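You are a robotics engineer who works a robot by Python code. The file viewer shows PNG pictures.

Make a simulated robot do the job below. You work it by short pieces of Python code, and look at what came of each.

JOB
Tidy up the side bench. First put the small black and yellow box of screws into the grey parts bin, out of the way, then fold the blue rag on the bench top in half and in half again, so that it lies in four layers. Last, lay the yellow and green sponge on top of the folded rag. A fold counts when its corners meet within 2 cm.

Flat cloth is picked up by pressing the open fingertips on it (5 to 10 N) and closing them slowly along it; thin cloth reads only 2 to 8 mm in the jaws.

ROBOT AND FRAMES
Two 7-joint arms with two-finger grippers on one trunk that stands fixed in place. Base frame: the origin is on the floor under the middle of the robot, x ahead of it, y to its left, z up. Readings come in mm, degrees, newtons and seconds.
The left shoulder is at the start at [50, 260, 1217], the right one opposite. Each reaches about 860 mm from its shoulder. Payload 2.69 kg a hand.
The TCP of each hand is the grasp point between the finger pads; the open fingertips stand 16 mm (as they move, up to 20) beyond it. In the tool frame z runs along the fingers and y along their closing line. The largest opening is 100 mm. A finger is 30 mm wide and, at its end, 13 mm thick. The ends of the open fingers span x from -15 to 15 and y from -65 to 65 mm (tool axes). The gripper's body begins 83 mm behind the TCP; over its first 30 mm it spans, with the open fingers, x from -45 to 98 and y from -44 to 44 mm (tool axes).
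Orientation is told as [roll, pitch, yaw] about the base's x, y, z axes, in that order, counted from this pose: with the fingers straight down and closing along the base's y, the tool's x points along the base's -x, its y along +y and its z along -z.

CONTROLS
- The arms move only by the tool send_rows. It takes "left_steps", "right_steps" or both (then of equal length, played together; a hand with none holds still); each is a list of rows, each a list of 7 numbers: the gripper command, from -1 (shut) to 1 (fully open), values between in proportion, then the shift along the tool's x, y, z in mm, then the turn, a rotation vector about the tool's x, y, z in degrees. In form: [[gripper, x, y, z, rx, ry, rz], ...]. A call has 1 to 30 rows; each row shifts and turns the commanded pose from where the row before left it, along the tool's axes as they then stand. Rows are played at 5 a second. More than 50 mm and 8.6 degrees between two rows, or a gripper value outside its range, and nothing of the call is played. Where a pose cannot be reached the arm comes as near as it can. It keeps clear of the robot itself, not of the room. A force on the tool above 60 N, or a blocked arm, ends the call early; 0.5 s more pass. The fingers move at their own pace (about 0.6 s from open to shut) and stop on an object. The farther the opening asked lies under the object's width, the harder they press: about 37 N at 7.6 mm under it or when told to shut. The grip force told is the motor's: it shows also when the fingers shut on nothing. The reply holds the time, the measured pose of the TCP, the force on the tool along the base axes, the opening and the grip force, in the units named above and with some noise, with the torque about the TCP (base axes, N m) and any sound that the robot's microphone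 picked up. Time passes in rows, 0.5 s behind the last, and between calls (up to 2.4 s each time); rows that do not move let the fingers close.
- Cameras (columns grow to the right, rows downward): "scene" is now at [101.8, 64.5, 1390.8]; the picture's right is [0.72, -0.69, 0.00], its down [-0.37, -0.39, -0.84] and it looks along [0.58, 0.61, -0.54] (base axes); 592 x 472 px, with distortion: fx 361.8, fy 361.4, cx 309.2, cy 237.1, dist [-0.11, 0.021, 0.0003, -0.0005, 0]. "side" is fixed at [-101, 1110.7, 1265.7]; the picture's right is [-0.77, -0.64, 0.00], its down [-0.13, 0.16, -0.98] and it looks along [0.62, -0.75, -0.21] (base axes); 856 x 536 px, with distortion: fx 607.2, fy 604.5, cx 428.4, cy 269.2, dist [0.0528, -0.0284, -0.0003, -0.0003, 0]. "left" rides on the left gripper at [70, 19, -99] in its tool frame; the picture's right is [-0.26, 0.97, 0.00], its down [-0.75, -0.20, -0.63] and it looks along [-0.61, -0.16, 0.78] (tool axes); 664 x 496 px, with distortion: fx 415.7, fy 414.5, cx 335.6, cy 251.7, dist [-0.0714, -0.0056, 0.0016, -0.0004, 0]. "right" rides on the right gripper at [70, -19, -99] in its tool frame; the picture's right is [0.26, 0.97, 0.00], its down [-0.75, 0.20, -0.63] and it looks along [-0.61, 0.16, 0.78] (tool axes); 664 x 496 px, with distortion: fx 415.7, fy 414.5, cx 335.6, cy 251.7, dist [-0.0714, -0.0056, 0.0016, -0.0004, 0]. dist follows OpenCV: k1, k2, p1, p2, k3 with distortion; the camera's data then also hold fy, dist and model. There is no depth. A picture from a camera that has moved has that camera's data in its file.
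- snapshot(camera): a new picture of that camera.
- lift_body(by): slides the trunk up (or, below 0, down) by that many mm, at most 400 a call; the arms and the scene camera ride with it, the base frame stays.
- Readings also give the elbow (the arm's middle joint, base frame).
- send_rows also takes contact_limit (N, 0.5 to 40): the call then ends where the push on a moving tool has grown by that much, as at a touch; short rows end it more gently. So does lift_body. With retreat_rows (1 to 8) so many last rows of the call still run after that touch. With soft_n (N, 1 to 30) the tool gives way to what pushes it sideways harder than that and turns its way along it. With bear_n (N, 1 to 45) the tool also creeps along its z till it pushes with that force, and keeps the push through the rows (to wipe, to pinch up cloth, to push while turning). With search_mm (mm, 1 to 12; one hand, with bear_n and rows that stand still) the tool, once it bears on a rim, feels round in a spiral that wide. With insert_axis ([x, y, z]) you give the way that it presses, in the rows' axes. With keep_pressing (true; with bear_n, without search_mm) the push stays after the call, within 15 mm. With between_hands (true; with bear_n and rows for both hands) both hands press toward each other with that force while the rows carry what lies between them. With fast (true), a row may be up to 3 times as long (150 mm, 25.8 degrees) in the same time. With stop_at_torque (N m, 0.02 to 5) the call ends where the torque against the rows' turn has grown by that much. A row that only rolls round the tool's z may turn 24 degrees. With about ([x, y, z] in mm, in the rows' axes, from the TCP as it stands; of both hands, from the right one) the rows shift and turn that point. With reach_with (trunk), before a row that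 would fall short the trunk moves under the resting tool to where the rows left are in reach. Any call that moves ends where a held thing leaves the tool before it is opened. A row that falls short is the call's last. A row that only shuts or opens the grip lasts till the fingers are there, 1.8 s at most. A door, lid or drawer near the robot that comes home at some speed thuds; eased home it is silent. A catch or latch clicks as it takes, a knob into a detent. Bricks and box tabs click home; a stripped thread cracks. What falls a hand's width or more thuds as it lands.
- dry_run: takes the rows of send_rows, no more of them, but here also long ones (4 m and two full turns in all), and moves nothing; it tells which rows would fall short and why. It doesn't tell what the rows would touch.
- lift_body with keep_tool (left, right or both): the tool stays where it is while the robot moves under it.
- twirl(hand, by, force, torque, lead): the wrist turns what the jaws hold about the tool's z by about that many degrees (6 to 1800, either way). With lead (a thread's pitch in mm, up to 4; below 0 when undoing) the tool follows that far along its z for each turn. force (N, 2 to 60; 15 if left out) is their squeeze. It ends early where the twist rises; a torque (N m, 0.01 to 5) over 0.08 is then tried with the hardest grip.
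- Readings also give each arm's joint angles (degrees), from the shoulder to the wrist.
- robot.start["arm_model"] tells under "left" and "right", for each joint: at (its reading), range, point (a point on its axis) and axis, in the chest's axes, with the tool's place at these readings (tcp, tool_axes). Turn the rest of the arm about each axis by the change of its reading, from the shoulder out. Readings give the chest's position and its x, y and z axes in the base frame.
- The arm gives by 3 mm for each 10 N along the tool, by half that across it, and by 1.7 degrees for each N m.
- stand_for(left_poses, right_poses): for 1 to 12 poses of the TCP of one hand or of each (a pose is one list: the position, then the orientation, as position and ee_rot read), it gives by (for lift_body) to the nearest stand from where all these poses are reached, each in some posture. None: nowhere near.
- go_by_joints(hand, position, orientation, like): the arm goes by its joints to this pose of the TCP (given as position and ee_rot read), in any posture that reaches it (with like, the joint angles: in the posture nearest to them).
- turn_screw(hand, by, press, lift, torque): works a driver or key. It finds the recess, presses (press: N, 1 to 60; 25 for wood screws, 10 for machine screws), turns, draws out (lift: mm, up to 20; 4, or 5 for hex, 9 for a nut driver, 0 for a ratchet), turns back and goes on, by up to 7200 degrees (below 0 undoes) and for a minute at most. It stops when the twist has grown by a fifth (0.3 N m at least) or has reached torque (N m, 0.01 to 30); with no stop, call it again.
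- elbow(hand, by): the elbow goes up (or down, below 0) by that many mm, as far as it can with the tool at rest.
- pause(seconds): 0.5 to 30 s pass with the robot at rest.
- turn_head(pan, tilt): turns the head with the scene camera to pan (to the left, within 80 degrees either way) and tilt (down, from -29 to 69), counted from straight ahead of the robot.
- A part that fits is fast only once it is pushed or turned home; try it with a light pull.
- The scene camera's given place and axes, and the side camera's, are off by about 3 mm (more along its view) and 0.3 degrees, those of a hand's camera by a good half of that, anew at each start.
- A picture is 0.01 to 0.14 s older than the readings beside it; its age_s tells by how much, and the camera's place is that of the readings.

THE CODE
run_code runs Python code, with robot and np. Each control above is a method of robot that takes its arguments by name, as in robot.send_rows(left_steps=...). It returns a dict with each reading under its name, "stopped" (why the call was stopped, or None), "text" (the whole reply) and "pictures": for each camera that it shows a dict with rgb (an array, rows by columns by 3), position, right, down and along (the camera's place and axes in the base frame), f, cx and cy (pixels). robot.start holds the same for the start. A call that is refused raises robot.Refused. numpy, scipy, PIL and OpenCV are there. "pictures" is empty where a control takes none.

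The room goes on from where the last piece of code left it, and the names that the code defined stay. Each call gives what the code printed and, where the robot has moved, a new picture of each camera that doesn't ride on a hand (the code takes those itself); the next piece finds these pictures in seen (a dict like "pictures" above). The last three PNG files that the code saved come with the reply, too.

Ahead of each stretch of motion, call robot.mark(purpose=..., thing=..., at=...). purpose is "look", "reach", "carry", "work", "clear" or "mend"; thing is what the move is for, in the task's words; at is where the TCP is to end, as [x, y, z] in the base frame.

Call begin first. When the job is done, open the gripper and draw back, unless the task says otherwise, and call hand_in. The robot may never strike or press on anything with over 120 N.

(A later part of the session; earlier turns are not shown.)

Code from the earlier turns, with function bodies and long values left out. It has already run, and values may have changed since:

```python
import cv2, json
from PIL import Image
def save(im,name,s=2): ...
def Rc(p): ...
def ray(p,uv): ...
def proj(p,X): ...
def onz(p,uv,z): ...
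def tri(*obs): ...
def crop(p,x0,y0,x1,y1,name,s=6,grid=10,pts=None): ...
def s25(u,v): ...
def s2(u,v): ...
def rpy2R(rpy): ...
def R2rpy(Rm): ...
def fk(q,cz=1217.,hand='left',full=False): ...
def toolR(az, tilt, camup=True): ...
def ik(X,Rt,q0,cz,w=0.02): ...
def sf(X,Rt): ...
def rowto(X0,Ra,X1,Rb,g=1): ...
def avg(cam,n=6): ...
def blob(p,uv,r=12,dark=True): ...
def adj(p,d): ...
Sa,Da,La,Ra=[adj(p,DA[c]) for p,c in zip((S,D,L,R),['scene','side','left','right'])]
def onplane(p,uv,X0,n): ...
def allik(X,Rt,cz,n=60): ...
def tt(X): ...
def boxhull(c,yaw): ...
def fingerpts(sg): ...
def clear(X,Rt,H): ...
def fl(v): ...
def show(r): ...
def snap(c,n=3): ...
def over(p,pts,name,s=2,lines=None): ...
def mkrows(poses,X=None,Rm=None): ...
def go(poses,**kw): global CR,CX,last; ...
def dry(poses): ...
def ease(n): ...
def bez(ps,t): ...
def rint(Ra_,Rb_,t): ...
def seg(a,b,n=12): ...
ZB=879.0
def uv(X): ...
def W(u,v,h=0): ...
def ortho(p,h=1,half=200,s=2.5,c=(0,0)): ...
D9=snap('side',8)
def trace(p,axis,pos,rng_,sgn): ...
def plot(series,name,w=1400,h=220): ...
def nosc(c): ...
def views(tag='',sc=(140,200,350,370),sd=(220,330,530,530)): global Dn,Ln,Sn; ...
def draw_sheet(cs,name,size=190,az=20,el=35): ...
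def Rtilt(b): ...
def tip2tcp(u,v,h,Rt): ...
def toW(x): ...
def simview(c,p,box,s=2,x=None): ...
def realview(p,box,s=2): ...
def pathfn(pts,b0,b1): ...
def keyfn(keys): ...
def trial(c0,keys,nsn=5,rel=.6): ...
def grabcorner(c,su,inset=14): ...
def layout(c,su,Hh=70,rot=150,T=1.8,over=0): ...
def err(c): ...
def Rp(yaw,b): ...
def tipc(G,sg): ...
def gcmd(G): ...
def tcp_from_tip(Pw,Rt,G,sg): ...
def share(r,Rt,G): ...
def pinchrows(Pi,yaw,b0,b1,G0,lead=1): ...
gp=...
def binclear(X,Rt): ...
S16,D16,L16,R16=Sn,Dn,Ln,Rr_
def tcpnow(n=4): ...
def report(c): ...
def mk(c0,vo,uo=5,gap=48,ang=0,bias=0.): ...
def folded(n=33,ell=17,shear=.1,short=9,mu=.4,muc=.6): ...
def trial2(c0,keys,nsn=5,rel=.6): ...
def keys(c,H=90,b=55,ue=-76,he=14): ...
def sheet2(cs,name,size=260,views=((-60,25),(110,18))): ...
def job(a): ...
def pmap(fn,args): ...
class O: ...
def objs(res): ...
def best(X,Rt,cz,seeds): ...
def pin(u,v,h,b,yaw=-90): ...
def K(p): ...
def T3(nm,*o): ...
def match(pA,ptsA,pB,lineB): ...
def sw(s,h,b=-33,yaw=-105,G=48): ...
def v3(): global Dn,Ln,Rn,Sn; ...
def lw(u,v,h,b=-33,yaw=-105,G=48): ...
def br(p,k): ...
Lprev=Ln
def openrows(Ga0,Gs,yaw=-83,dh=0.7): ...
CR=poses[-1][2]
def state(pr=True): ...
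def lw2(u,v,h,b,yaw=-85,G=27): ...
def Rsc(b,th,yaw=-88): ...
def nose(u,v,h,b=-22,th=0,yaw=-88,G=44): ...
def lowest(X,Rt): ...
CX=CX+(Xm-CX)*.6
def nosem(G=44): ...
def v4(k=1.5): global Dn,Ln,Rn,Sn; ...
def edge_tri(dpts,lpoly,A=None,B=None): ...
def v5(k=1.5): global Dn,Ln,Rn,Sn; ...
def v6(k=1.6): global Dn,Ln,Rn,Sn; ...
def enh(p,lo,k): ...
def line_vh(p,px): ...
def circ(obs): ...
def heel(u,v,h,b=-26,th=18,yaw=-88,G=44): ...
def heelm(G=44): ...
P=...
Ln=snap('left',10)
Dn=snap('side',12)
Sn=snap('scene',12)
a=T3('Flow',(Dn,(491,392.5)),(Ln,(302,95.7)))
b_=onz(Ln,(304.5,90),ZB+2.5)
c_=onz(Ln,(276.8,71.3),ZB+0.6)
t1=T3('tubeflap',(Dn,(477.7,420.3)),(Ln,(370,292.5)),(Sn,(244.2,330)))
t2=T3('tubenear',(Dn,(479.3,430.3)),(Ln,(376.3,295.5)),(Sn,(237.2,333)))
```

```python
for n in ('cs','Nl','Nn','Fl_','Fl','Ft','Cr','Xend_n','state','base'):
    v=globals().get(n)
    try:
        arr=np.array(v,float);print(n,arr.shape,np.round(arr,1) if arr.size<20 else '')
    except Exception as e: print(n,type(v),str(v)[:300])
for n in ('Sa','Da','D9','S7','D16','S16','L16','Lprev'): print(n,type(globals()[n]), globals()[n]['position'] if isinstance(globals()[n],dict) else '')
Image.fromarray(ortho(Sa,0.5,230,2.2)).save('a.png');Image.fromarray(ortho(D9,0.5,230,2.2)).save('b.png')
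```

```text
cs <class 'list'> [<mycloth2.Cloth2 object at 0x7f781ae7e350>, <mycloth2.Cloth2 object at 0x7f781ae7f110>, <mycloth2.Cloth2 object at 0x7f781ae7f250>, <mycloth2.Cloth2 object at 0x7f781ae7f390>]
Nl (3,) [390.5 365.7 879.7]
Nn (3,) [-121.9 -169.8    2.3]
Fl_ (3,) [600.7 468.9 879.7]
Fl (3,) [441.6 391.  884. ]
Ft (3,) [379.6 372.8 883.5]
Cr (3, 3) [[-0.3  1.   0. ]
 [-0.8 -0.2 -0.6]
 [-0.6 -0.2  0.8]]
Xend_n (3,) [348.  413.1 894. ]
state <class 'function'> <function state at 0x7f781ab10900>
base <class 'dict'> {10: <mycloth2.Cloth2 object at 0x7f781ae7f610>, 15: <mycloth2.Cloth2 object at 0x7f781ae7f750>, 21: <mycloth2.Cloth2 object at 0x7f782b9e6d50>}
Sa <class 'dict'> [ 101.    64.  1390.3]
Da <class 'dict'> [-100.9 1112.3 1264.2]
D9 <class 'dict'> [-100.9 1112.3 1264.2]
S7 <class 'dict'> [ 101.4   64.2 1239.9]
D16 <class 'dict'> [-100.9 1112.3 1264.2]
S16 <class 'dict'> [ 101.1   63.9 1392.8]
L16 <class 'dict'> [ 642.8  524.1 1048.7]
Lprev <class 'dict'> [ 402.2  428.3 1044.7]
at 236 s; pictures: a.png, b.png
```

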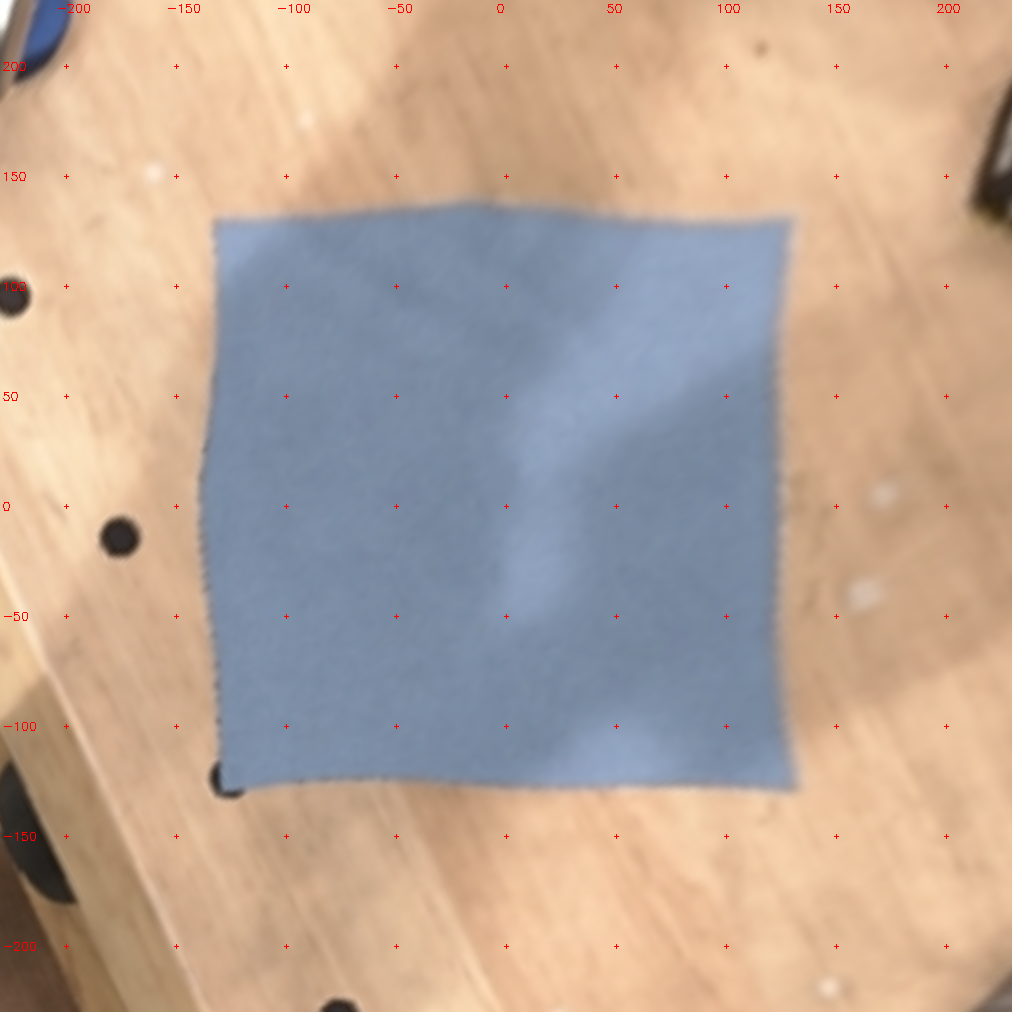

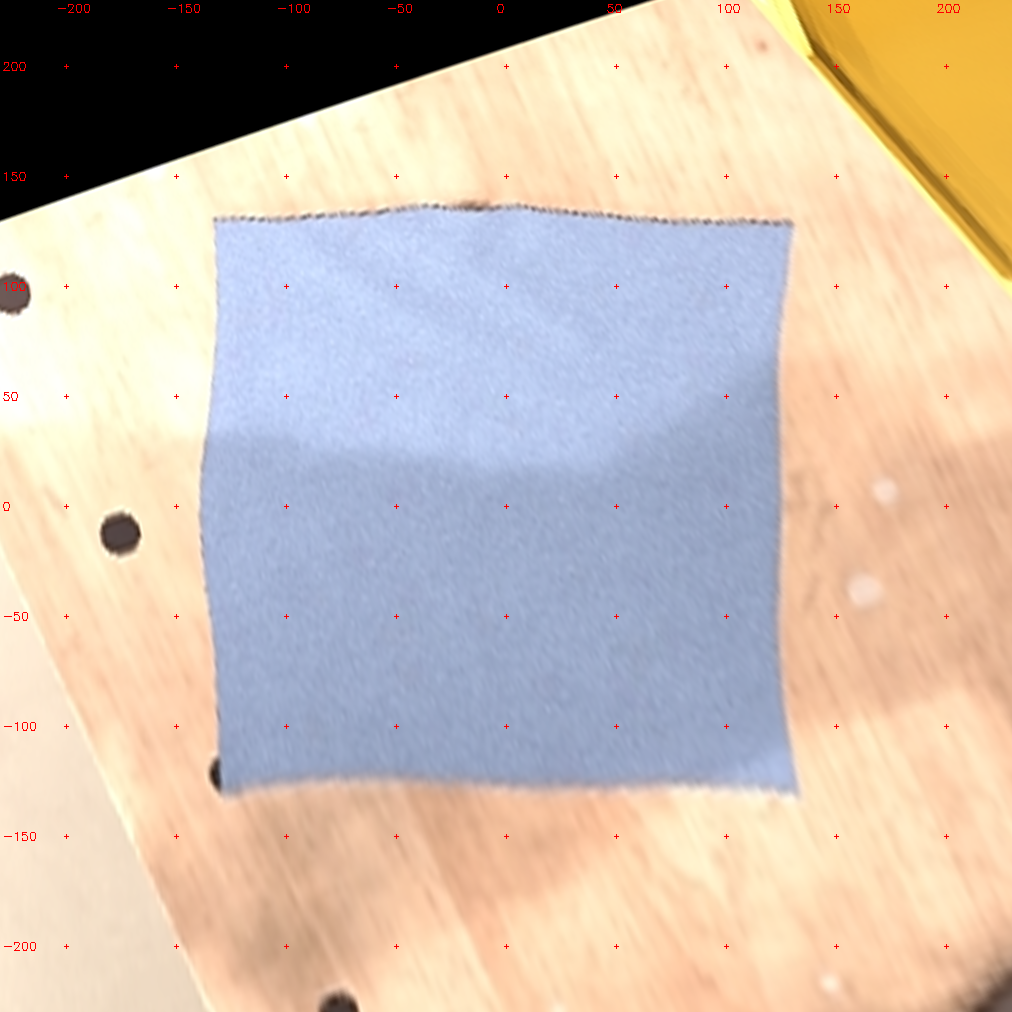

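```python
save(br(Lprev,1.3)['rgb'],'a.png',1.8)
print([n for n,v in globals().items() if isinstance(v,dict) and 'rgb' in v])
import glob;print(glob.glob('*.png'),glob.glob('*.npy'),glob.glob('*.pkl'))
Ln=snap('left',16)
crop(enh(Ln,80,3),240,55,345,215,'b.png',7,grid=10)
```

```text
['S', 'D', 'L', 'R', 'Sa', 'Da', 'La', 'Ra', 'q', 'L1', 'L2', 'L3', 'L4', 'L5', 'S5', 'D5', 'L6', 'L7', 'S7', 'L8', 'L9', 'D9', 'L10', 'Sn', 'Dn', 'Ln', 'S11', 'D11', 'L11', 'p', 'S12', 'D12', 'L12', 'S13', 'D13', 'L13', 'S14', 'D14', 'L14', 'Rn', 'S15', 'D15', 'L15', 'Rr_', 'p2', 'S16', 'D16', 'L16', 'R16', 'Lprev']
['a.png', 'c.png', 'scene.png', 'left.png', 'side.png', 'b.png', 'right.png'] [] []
at 236 s; pictures: a.png, b.png
```

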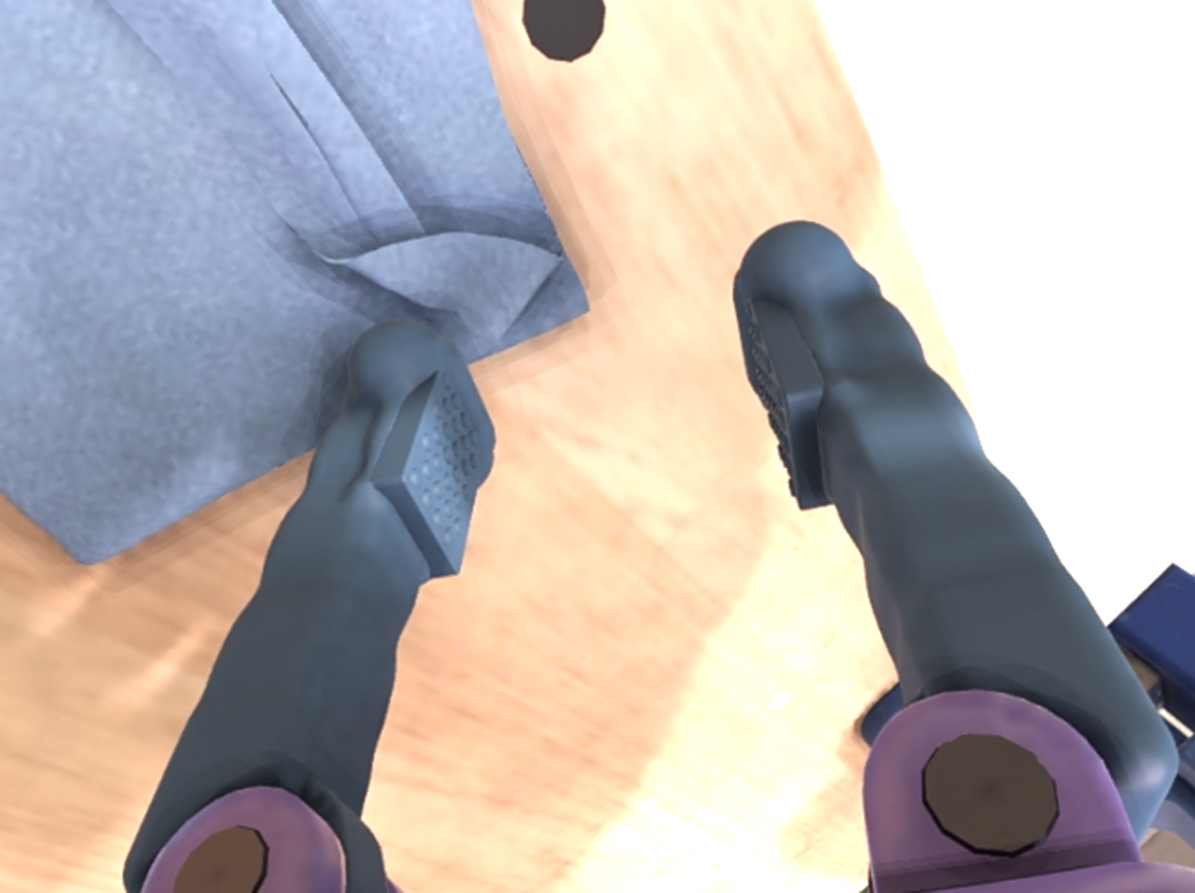

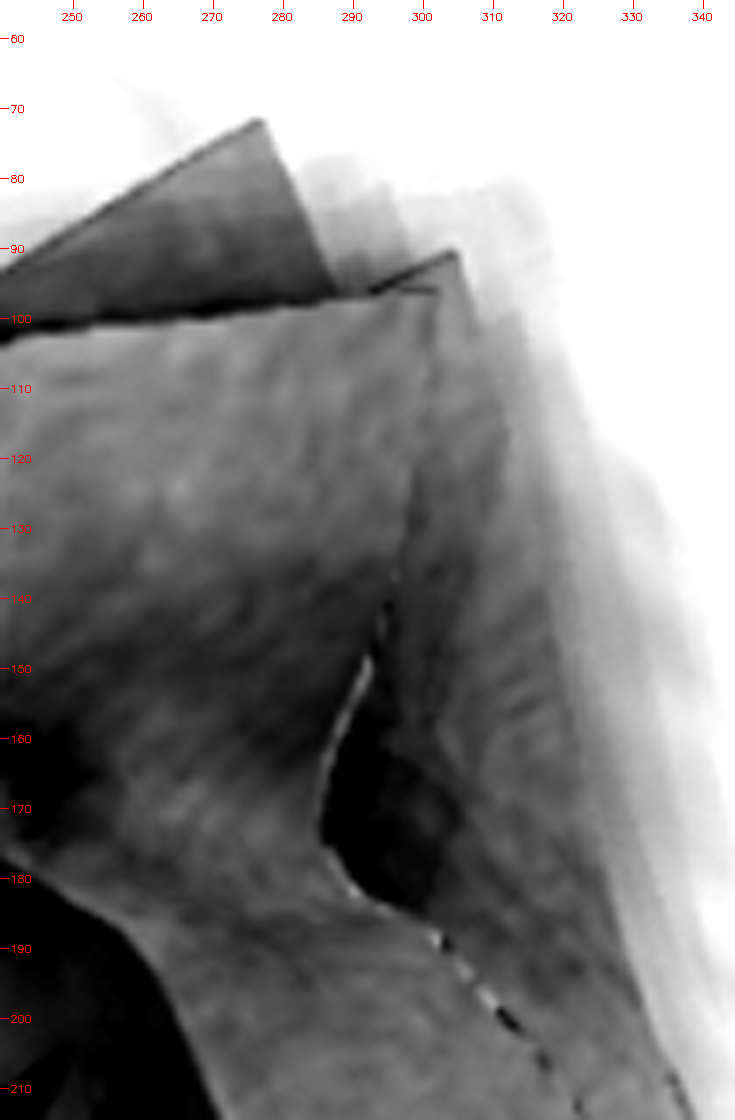

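```python
Image.fromarray(ortho(br(S16,1.2),1,110,4.5,(-60,-110))).save('a.png');Image.fromarray(ortho(br(D16,1.1),1,110,4.5,(-60,-110))).save('b.png')
Image.fromarray(ortho(br(Ln,1.4),1,110,4.5,(-60,-110))).save('c.png')
```

```text
at 236 s; pictures: a.png, b.png, c.png
```

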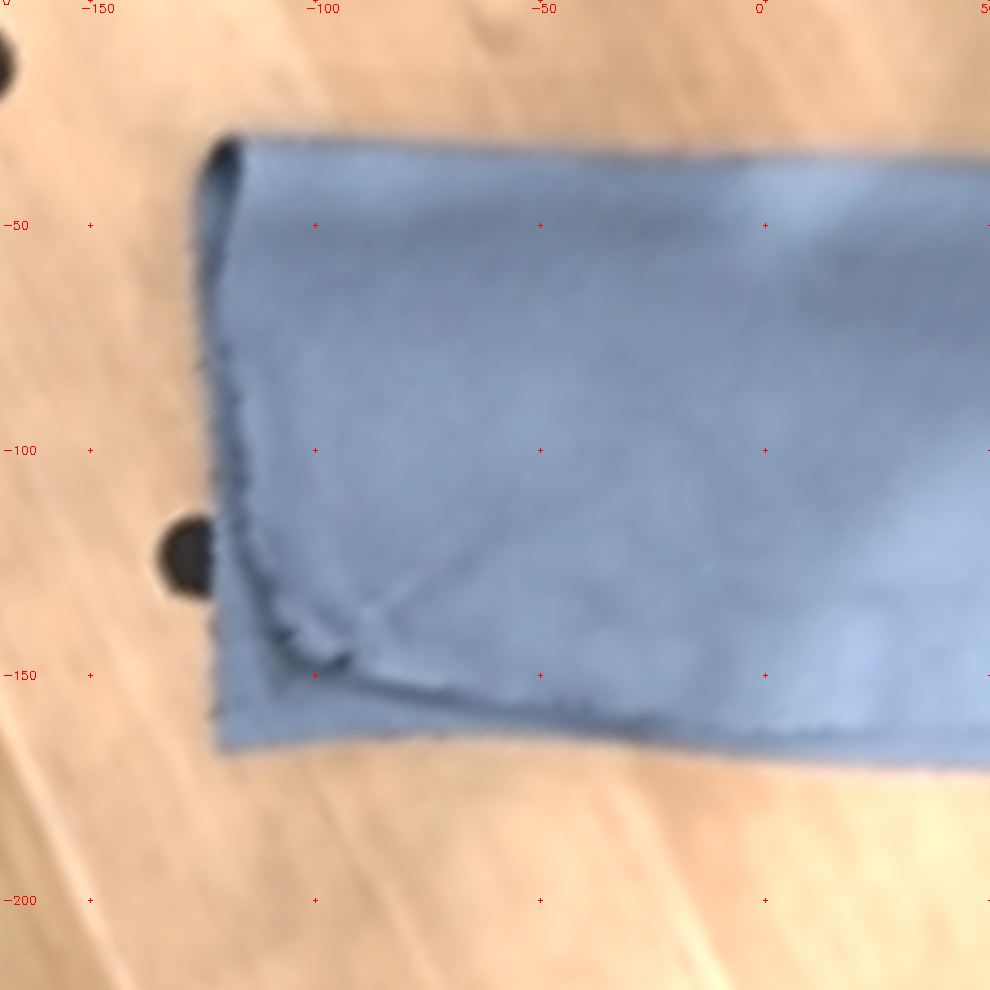

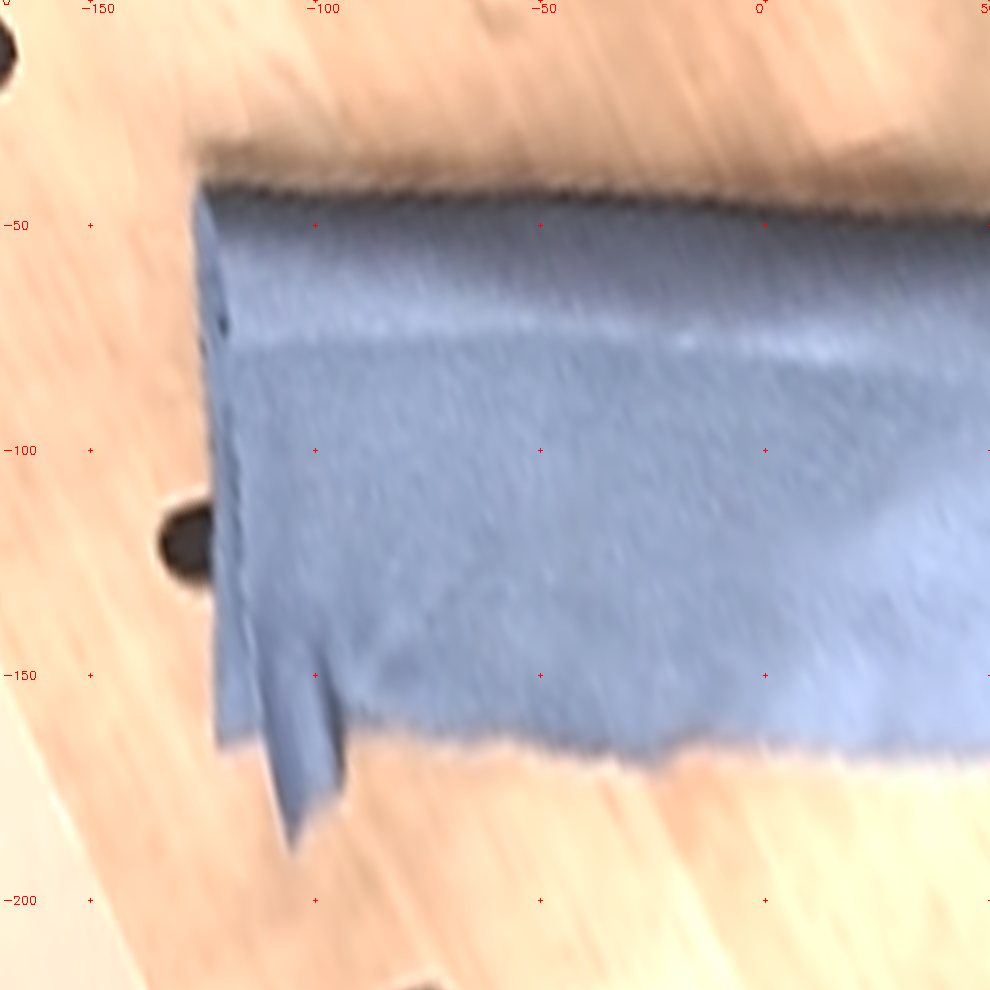

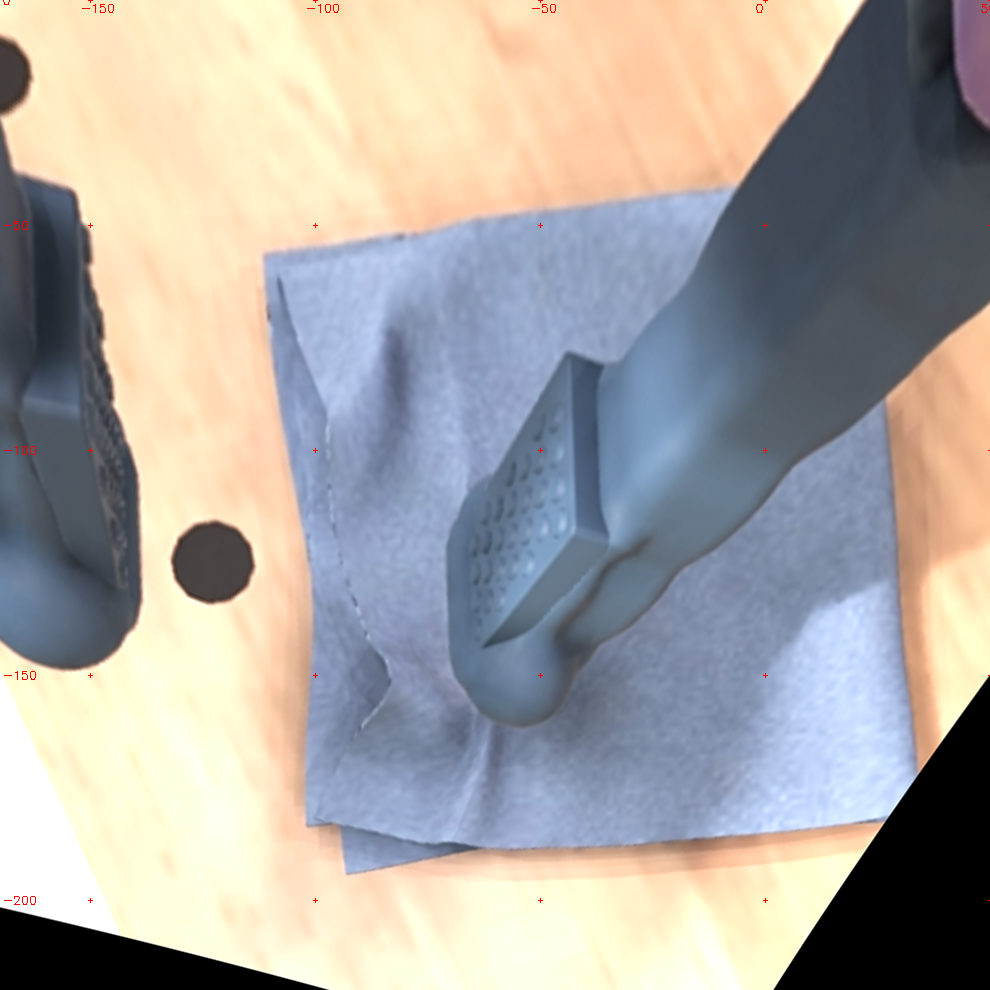

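```python
crop(br(Sn,1.2),450,295,535,365,'a.png',11,grid=5);crop(br(Dn,1.1),400,295,480,345,'b.png',12,grid=5)
print(last['left_ee_rot'],CX)
```

```text
[21.3, 0.0, 112.5] [387.4 399.2 952.9]
at 236 s; pictures: a.png, b.png
```

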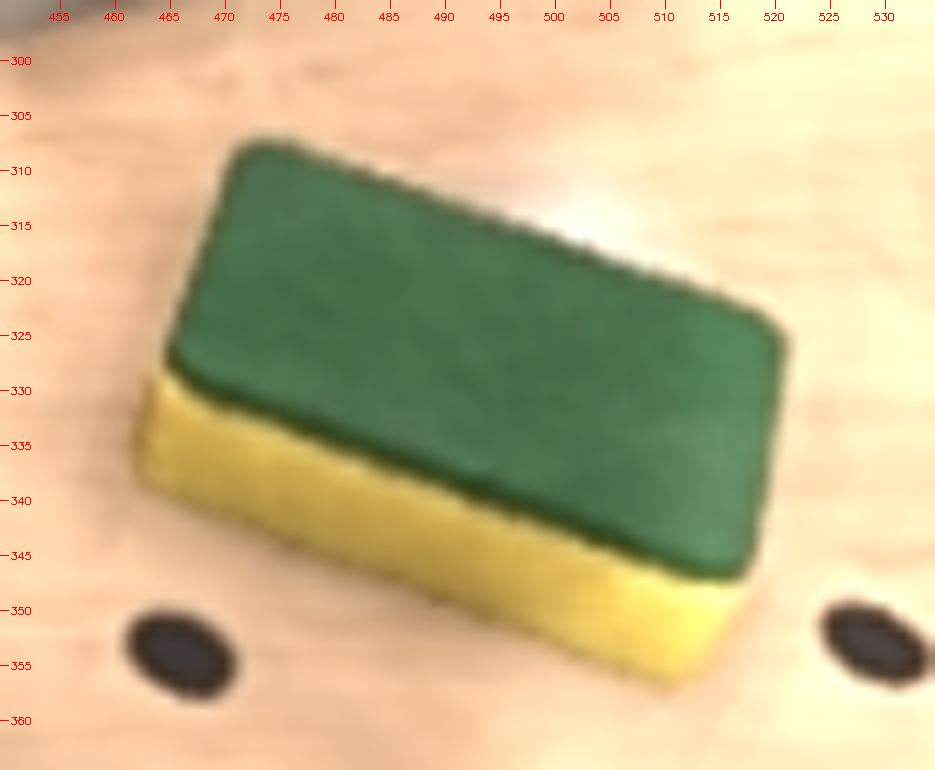

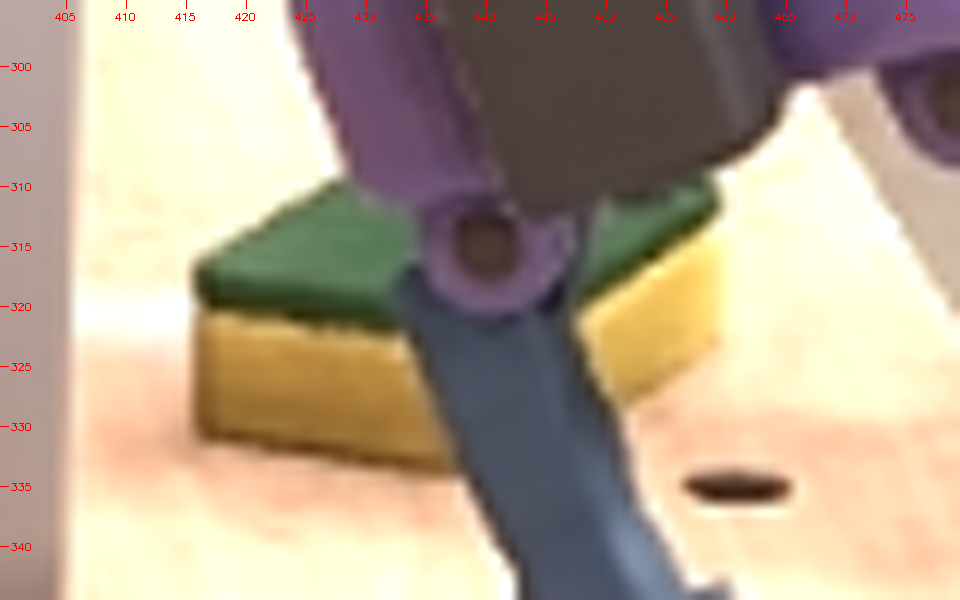

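```python
for z in (907,910):
    C4=np.array([onz(Sn,p,z) for p in [(471.3,305.5),(522,322.5),(517.5,348.7),(464,327.5)]]);print(z,np.round(C4[:,:2]),np.round(C4.mean(0),1),[round(np.linalg.norm(C4[i]-C4[(i+1)%4]),1) for i in range(4)],np.degrees(np.arctan2(*((C4[0]+C4[3]-C4[1]-C4[2])[1::-1]))))
print([np.round(onz(Sn,p,ZB),1) for p in [(461.5,339),(511,358)]])
Rsp=rpy2R([0,0,106]);Xsp=np.array([662,156,906.])
bp_=[CX,CX+[50,-110,25],np.array([560,160,1000.]),Xsp+[-4,0,62]]
ts=ease(15);P=[(gcmd(44+(94-44)*min(1,t*1.3)),bez(bp_,t),rint(CR,Rsp,t)) for t in ts]
dry(P)
rim=np.array([[622,297,1004],[753,237,1004],[717,507,1004]],float)
def bind(X,Rt):
    Q=gp@Rt.T+X;out=9e9
    for a,b in ((rim[0],rim[1]),(rim[0],rim[2])):
        d=(b-a)[:2];t=np.clip((Q[:,:2]-a[:2])@d/(d@d),0,1);hh=np.linalg.norm(Q[:,:2]-a[:2]-t[:,None]*d,axis=1);out=min(out,np.hypot(hh,np.maximum(0,Q[:,2]-1004)).min())
    return round(out)
print([bind(p[1],p[2]) for p in P],bind(Xsp,Rsp));print(np.round([p[1] for p in P]))
print(np.round(gp.min(0)),np.round(gp.max(0)))
print(robot.dry_run(left_steps=mkrows(P+[(0.8,Xsp+[0,0,30],Rsp),(0.8,Xsp,Rsp)]))['text'])
```

```text
907 [[685. 211.]
 [711. 118.]
 [641. 101.]
 [620. 193.]] [664.3 155.8 907. ] [np.float64(95.8), np.float64(72.9), np.float64(95.1), np.float64(67.6)] 104.41881125545922
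910 [[681. 210.]
 [708. 118.]
 [637. 100.]
 [616. 193.]] [660.8 155.2 910. ] [np.float64(95.3), np.float64(72.5), np.float64(94.5), np.float64(67.2)] 104.41881125545925
[array([619. , 190.4, 879. ]), array([641.7, 103.3, 879. ])]
every row is in reach
[169, 161, 147, 129, 112, 101, 103, 83, 76, 79, 80, 78, 74, 70, 69] 49
[[389. 395. 954.]
 [395. 383. 957.]
 [405. 364. 961.]
 [420. 340. 966.]
 [439. 312. 971.]
 [463. 282. 976.]
 [490. 252. 980.]
 [520. 224. 983.]
 [550. 200. 984.]
 [579. 182. 983.]
 [605. 169. 980.]
 [627. 161. 976.]
 [644. 157. 972.]
 [654. 156. 969.]
 [658. 156. 968.]]
[ -45  -44 -160] [ 98  44 -83]
every row is in reach
at 236 s; pictures: scene, side
```

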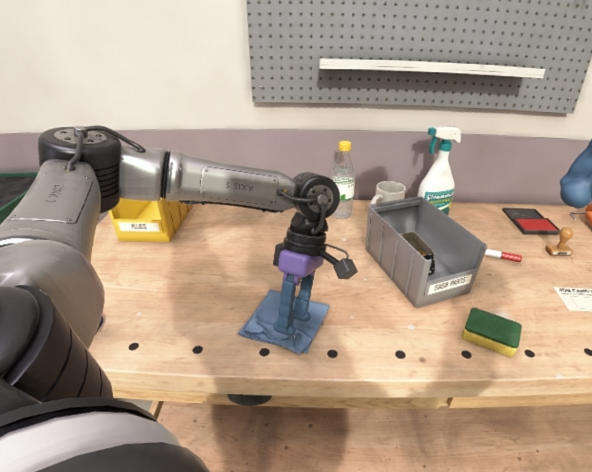

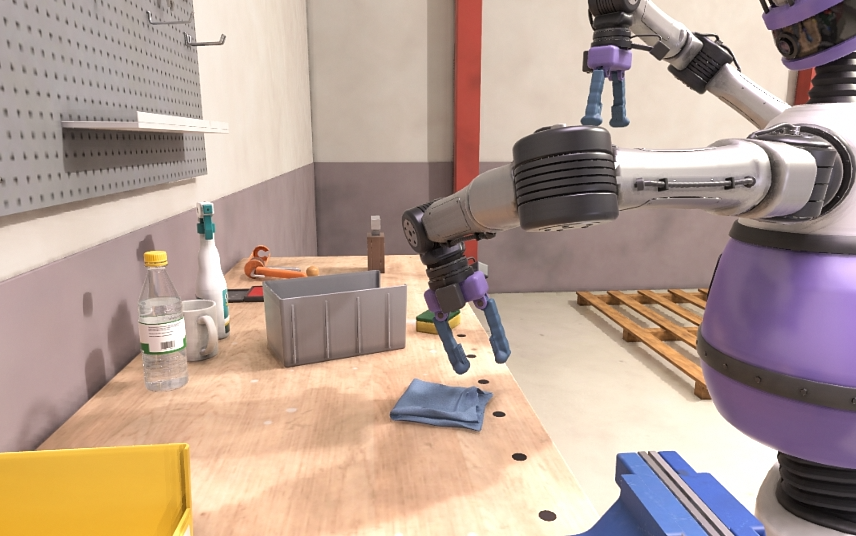

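```python
Rsp=rpy2R([0,0,105])
P=[(gcmd(44+(96-44)*min(1,t*1.3)),bez(bp_,t),rint(CR,Rsp,t)) for t in ts]
robot.mark(purpose='reach',thing='yellow and green sponge',at=[float(a) for a in Xsp])
go(P)
Ln=snap('left',4);Dn=snap('side',6);Sn=snap('scene',6);Rn=snap('right',6)
save(Ln['rgb'],'a.png',1.8);crop(br(Dn,1.1),395,270,485,345,'b.png',11,grid=5)
```

```text
stopped None; time 239.5; left_position [658.6, 155.5, 966.4]; left_ee_rot [0.0, 0.0, 104.8]; left_wrist_force [-0.2, 0.0, 1.0]; left_ft_torque [0.04, -0.02, -0.02]; left_finger_gap 95.6; left_gripper_force 0.0; left_joint angles [91.3, 11.2, -104.2, 43.7, -78.9, 81.4, -43.6]; left_elbow [378.2, 300.8, 1218.4]; chest position [-0.7, -0.7, 1213.5]; ["left joints allow a turn about the tool's z of: [120.0, -220.0]"]
at 240 s; pictures: scene, side, a.png, b.png
```

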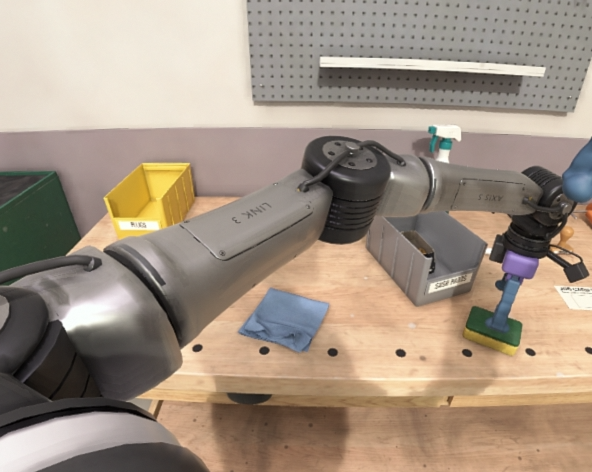

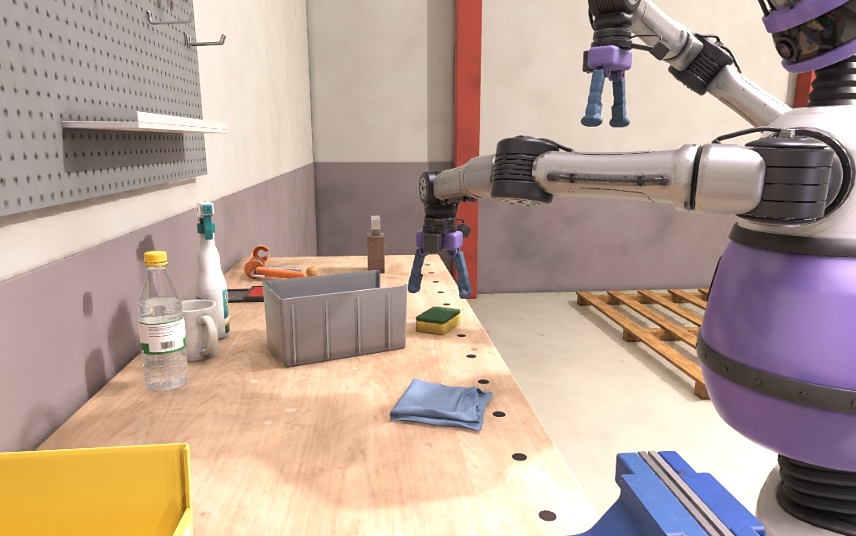

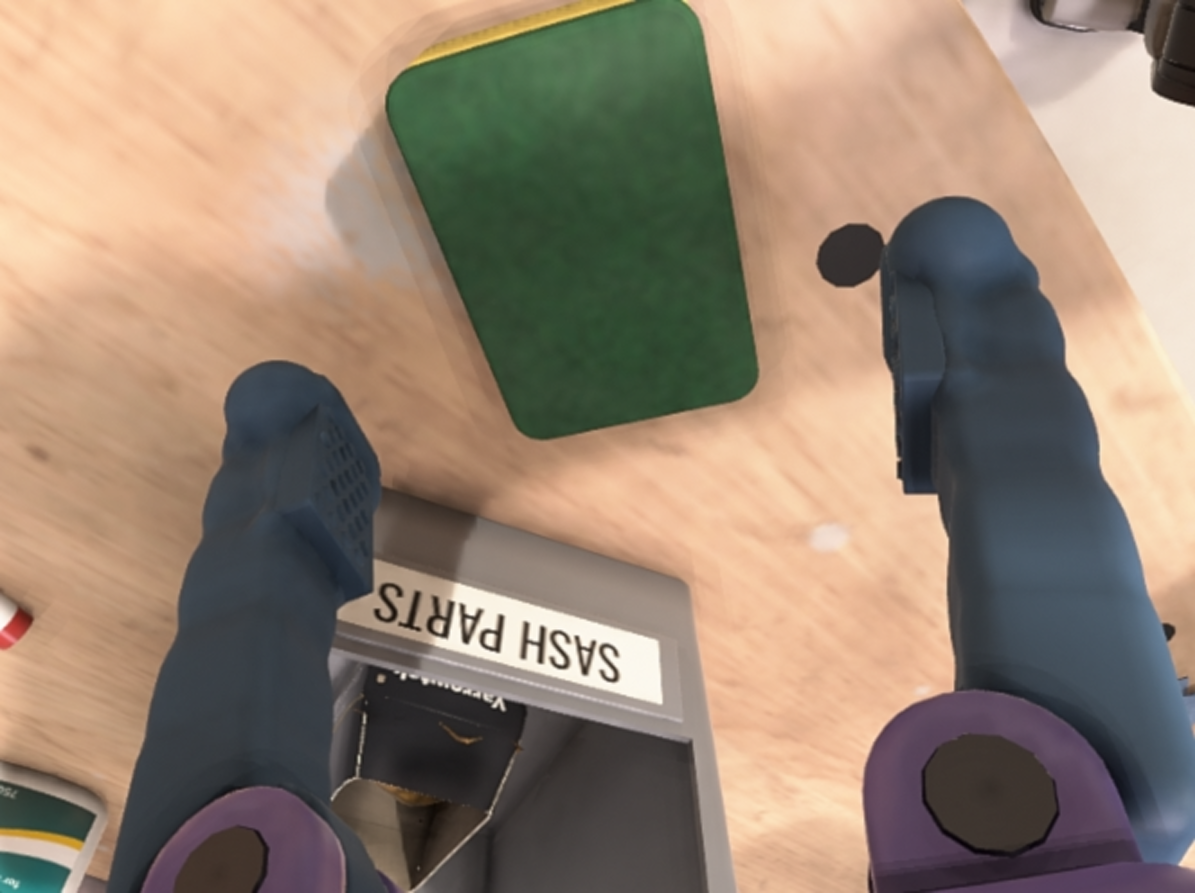

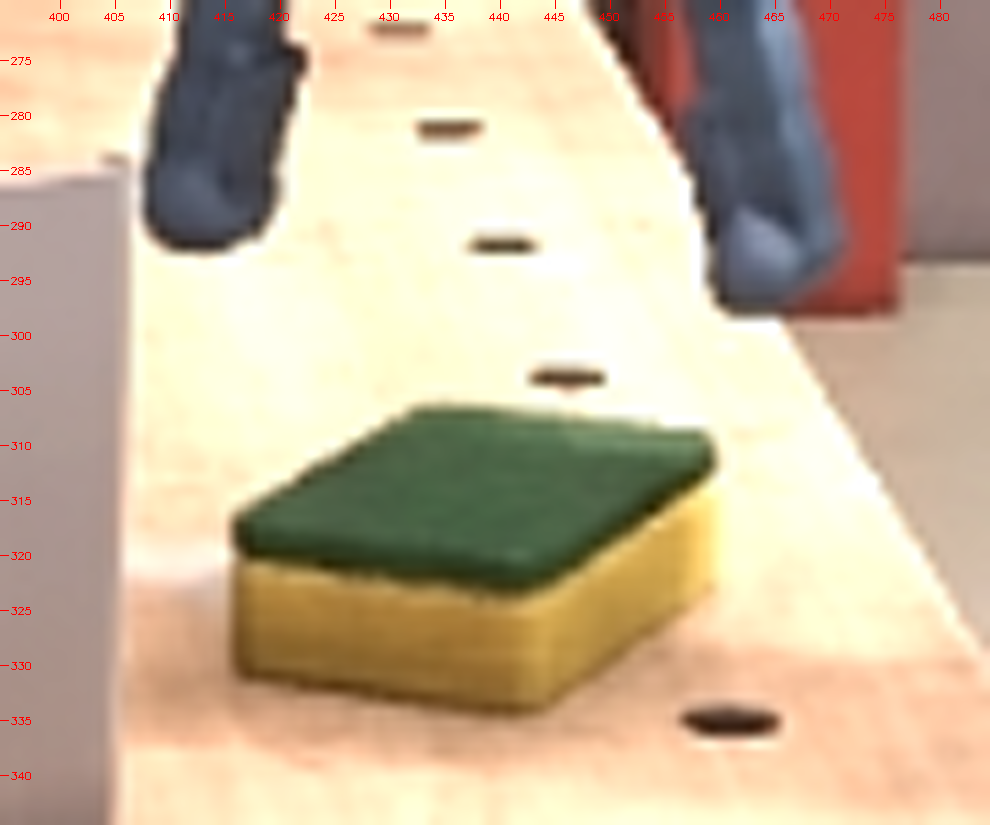

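```python
im=Ln['rgb'].astype(int);m=((im[...,1]>im[...,0]+15)&(im[...,1]>im[...,2]+8)).astype(np.uint8);m[300:]=0
cn=max(cv2.findContours(m,cv2.RETR_EXTERNAL,cv2.CHAIN_APPROX_NONE)[0],key=len)[:,0].astype(float)
cn=cn[cn[:,1]>1]
for z in (906,908,910):
    Q=np.array([onz(Ln,tuple(p),z)[:2] for p in cn[::3]]).astype('f4');print(z,cv2.minAreaRect(Q))
T3('c1',(Ln,(291,247.5)),(Dn,(414.5,317)));print(tri((Ln,(291,247.5)),(Dn,(414.5,317))),tri((Ln,(424,220)),(Dn,(444,320.5))))
crop(br(Sn,1.4),230,280,335,362,'a.png',10,grid=5);crop(br(Rn,1.4),560,70,664,195,'c.png',8,grid=5)
```

```text
906 ((662.3426513671875, 156.61094665527344), (65.57096099853516, 96.55626678466797), 14.528022766113281)
908 ((662.3058471679688, 155.72293090820312), (64.76235961914062, 95.36554718017578), 14.528051376342773)
910 ((662.268798828125, 154.83486938476562), (63.95376205444336, 94.1748275756836), 14.528069496154785)
c1 [ 121.9 -443.6   31.1] [0.8, 0.8]
(array([680.5, 209.1, 910.1]), [0.8, 0.8]) (array([617.8, 192.3, 910.7]), [1.3, 1.3])
at 240 s; pictures: a.png, c.png
```

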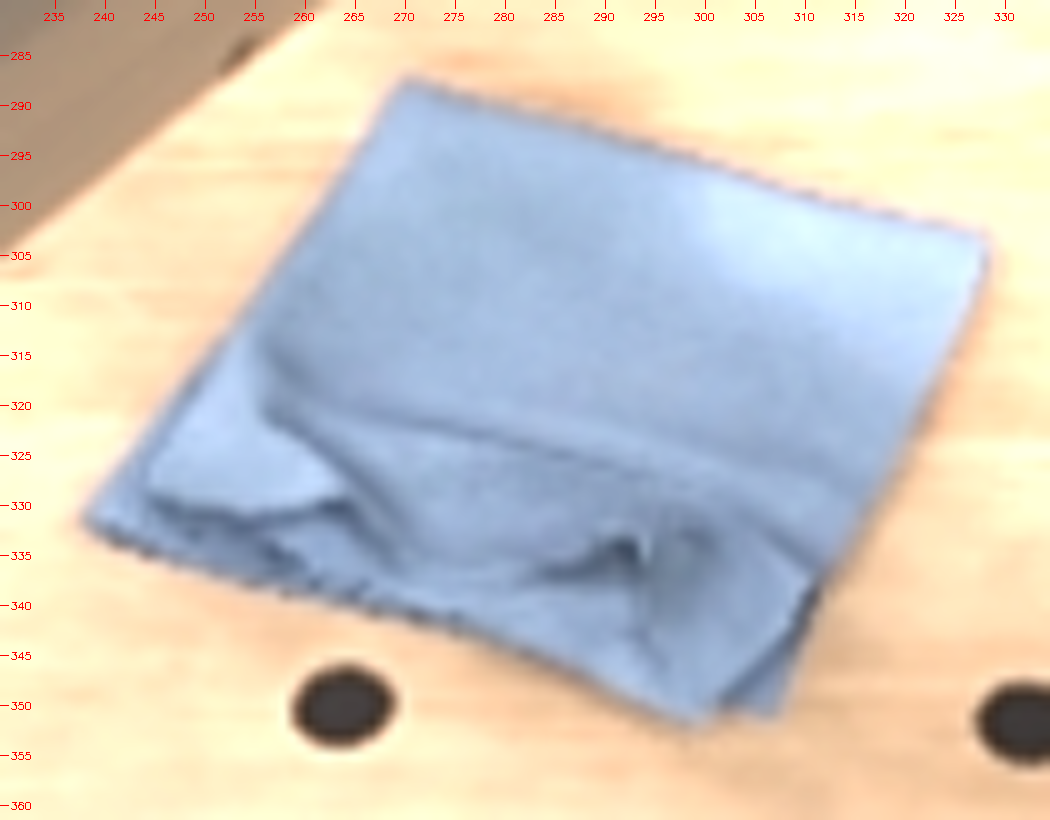

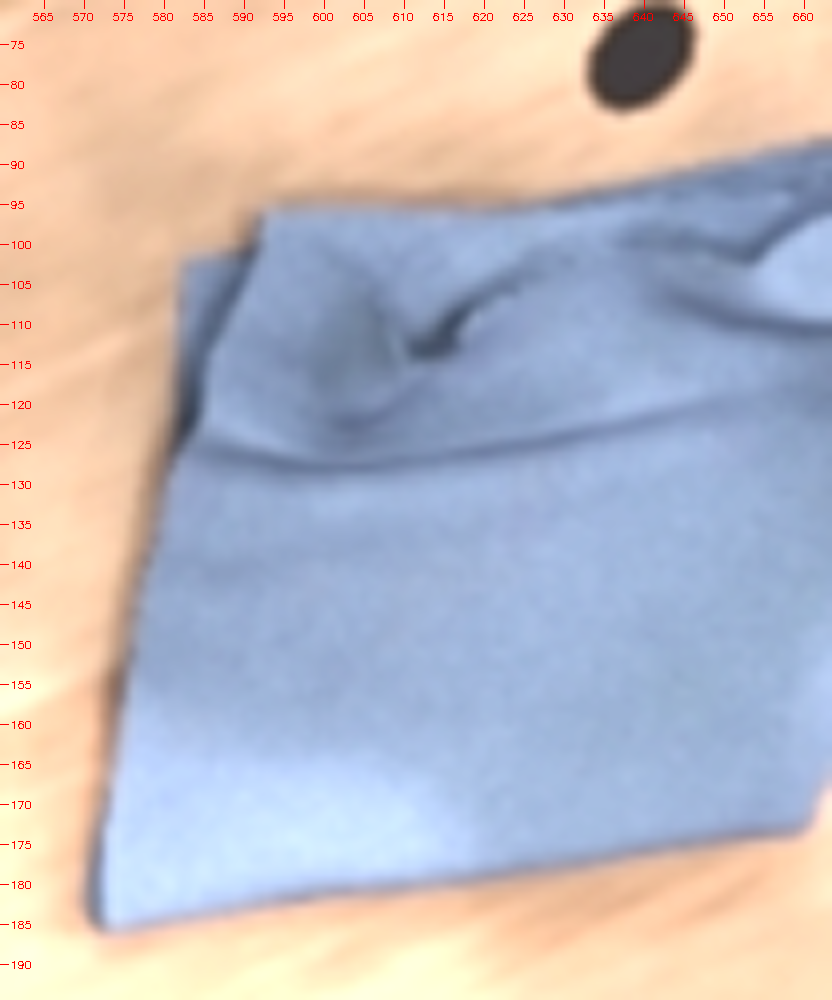

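```python
Rsp=rpy2R([0,0,104.6]);Xsp=np.array([662.2,155.6,910.])
P=[(gcmd(G),bez([CX,[662,155.6,955],Xsp+[0,0,15],Xsp],t),rint(CR,Rsp,t)) for t,G in zip(ease(6),[96,94,92,90,86,82])]+[(gcmd(72),Xsp,Rsp),(gcmd(62),Xsp,Rsp),(gcmd(62),Xsp,Rsp)]
robot.mark(purpose='reach',thing='yellow and green sponge',at=[float(a) for a in Xsp])
go(P)
Ln=snap('left',3);Dn=snap('side',6);save(Ln['rgb'],'a.png',1.6);crop(br(Dn,1.1),395,270,485,345,'b.png',11,grid=5)
```

```text
stopped None; time 242.1; left_position [660.7, 156.6, 911.0]; left_ee_rot [-0.1, -0.2, 104.5]; left_wrist_force [0.3, -1.0, -0.6]; left_ft_torque [0.01, 0.03, 0.0]; left_finger_gap 61.9; left_gripper_force 1.9; left_joint angles [85.6, 8.6, -105.0, 38.1, -80.4, 77.0, -46.4]; left_elbow [376.1, 289.5, 1187.5]; chest position [-0.7, -0.6, 1213.5]; ["left joints allow a turn about the tool's z of: [120.0, -220.0]"]
at 242 s; pictures: scene, side, a.png, b.png
```

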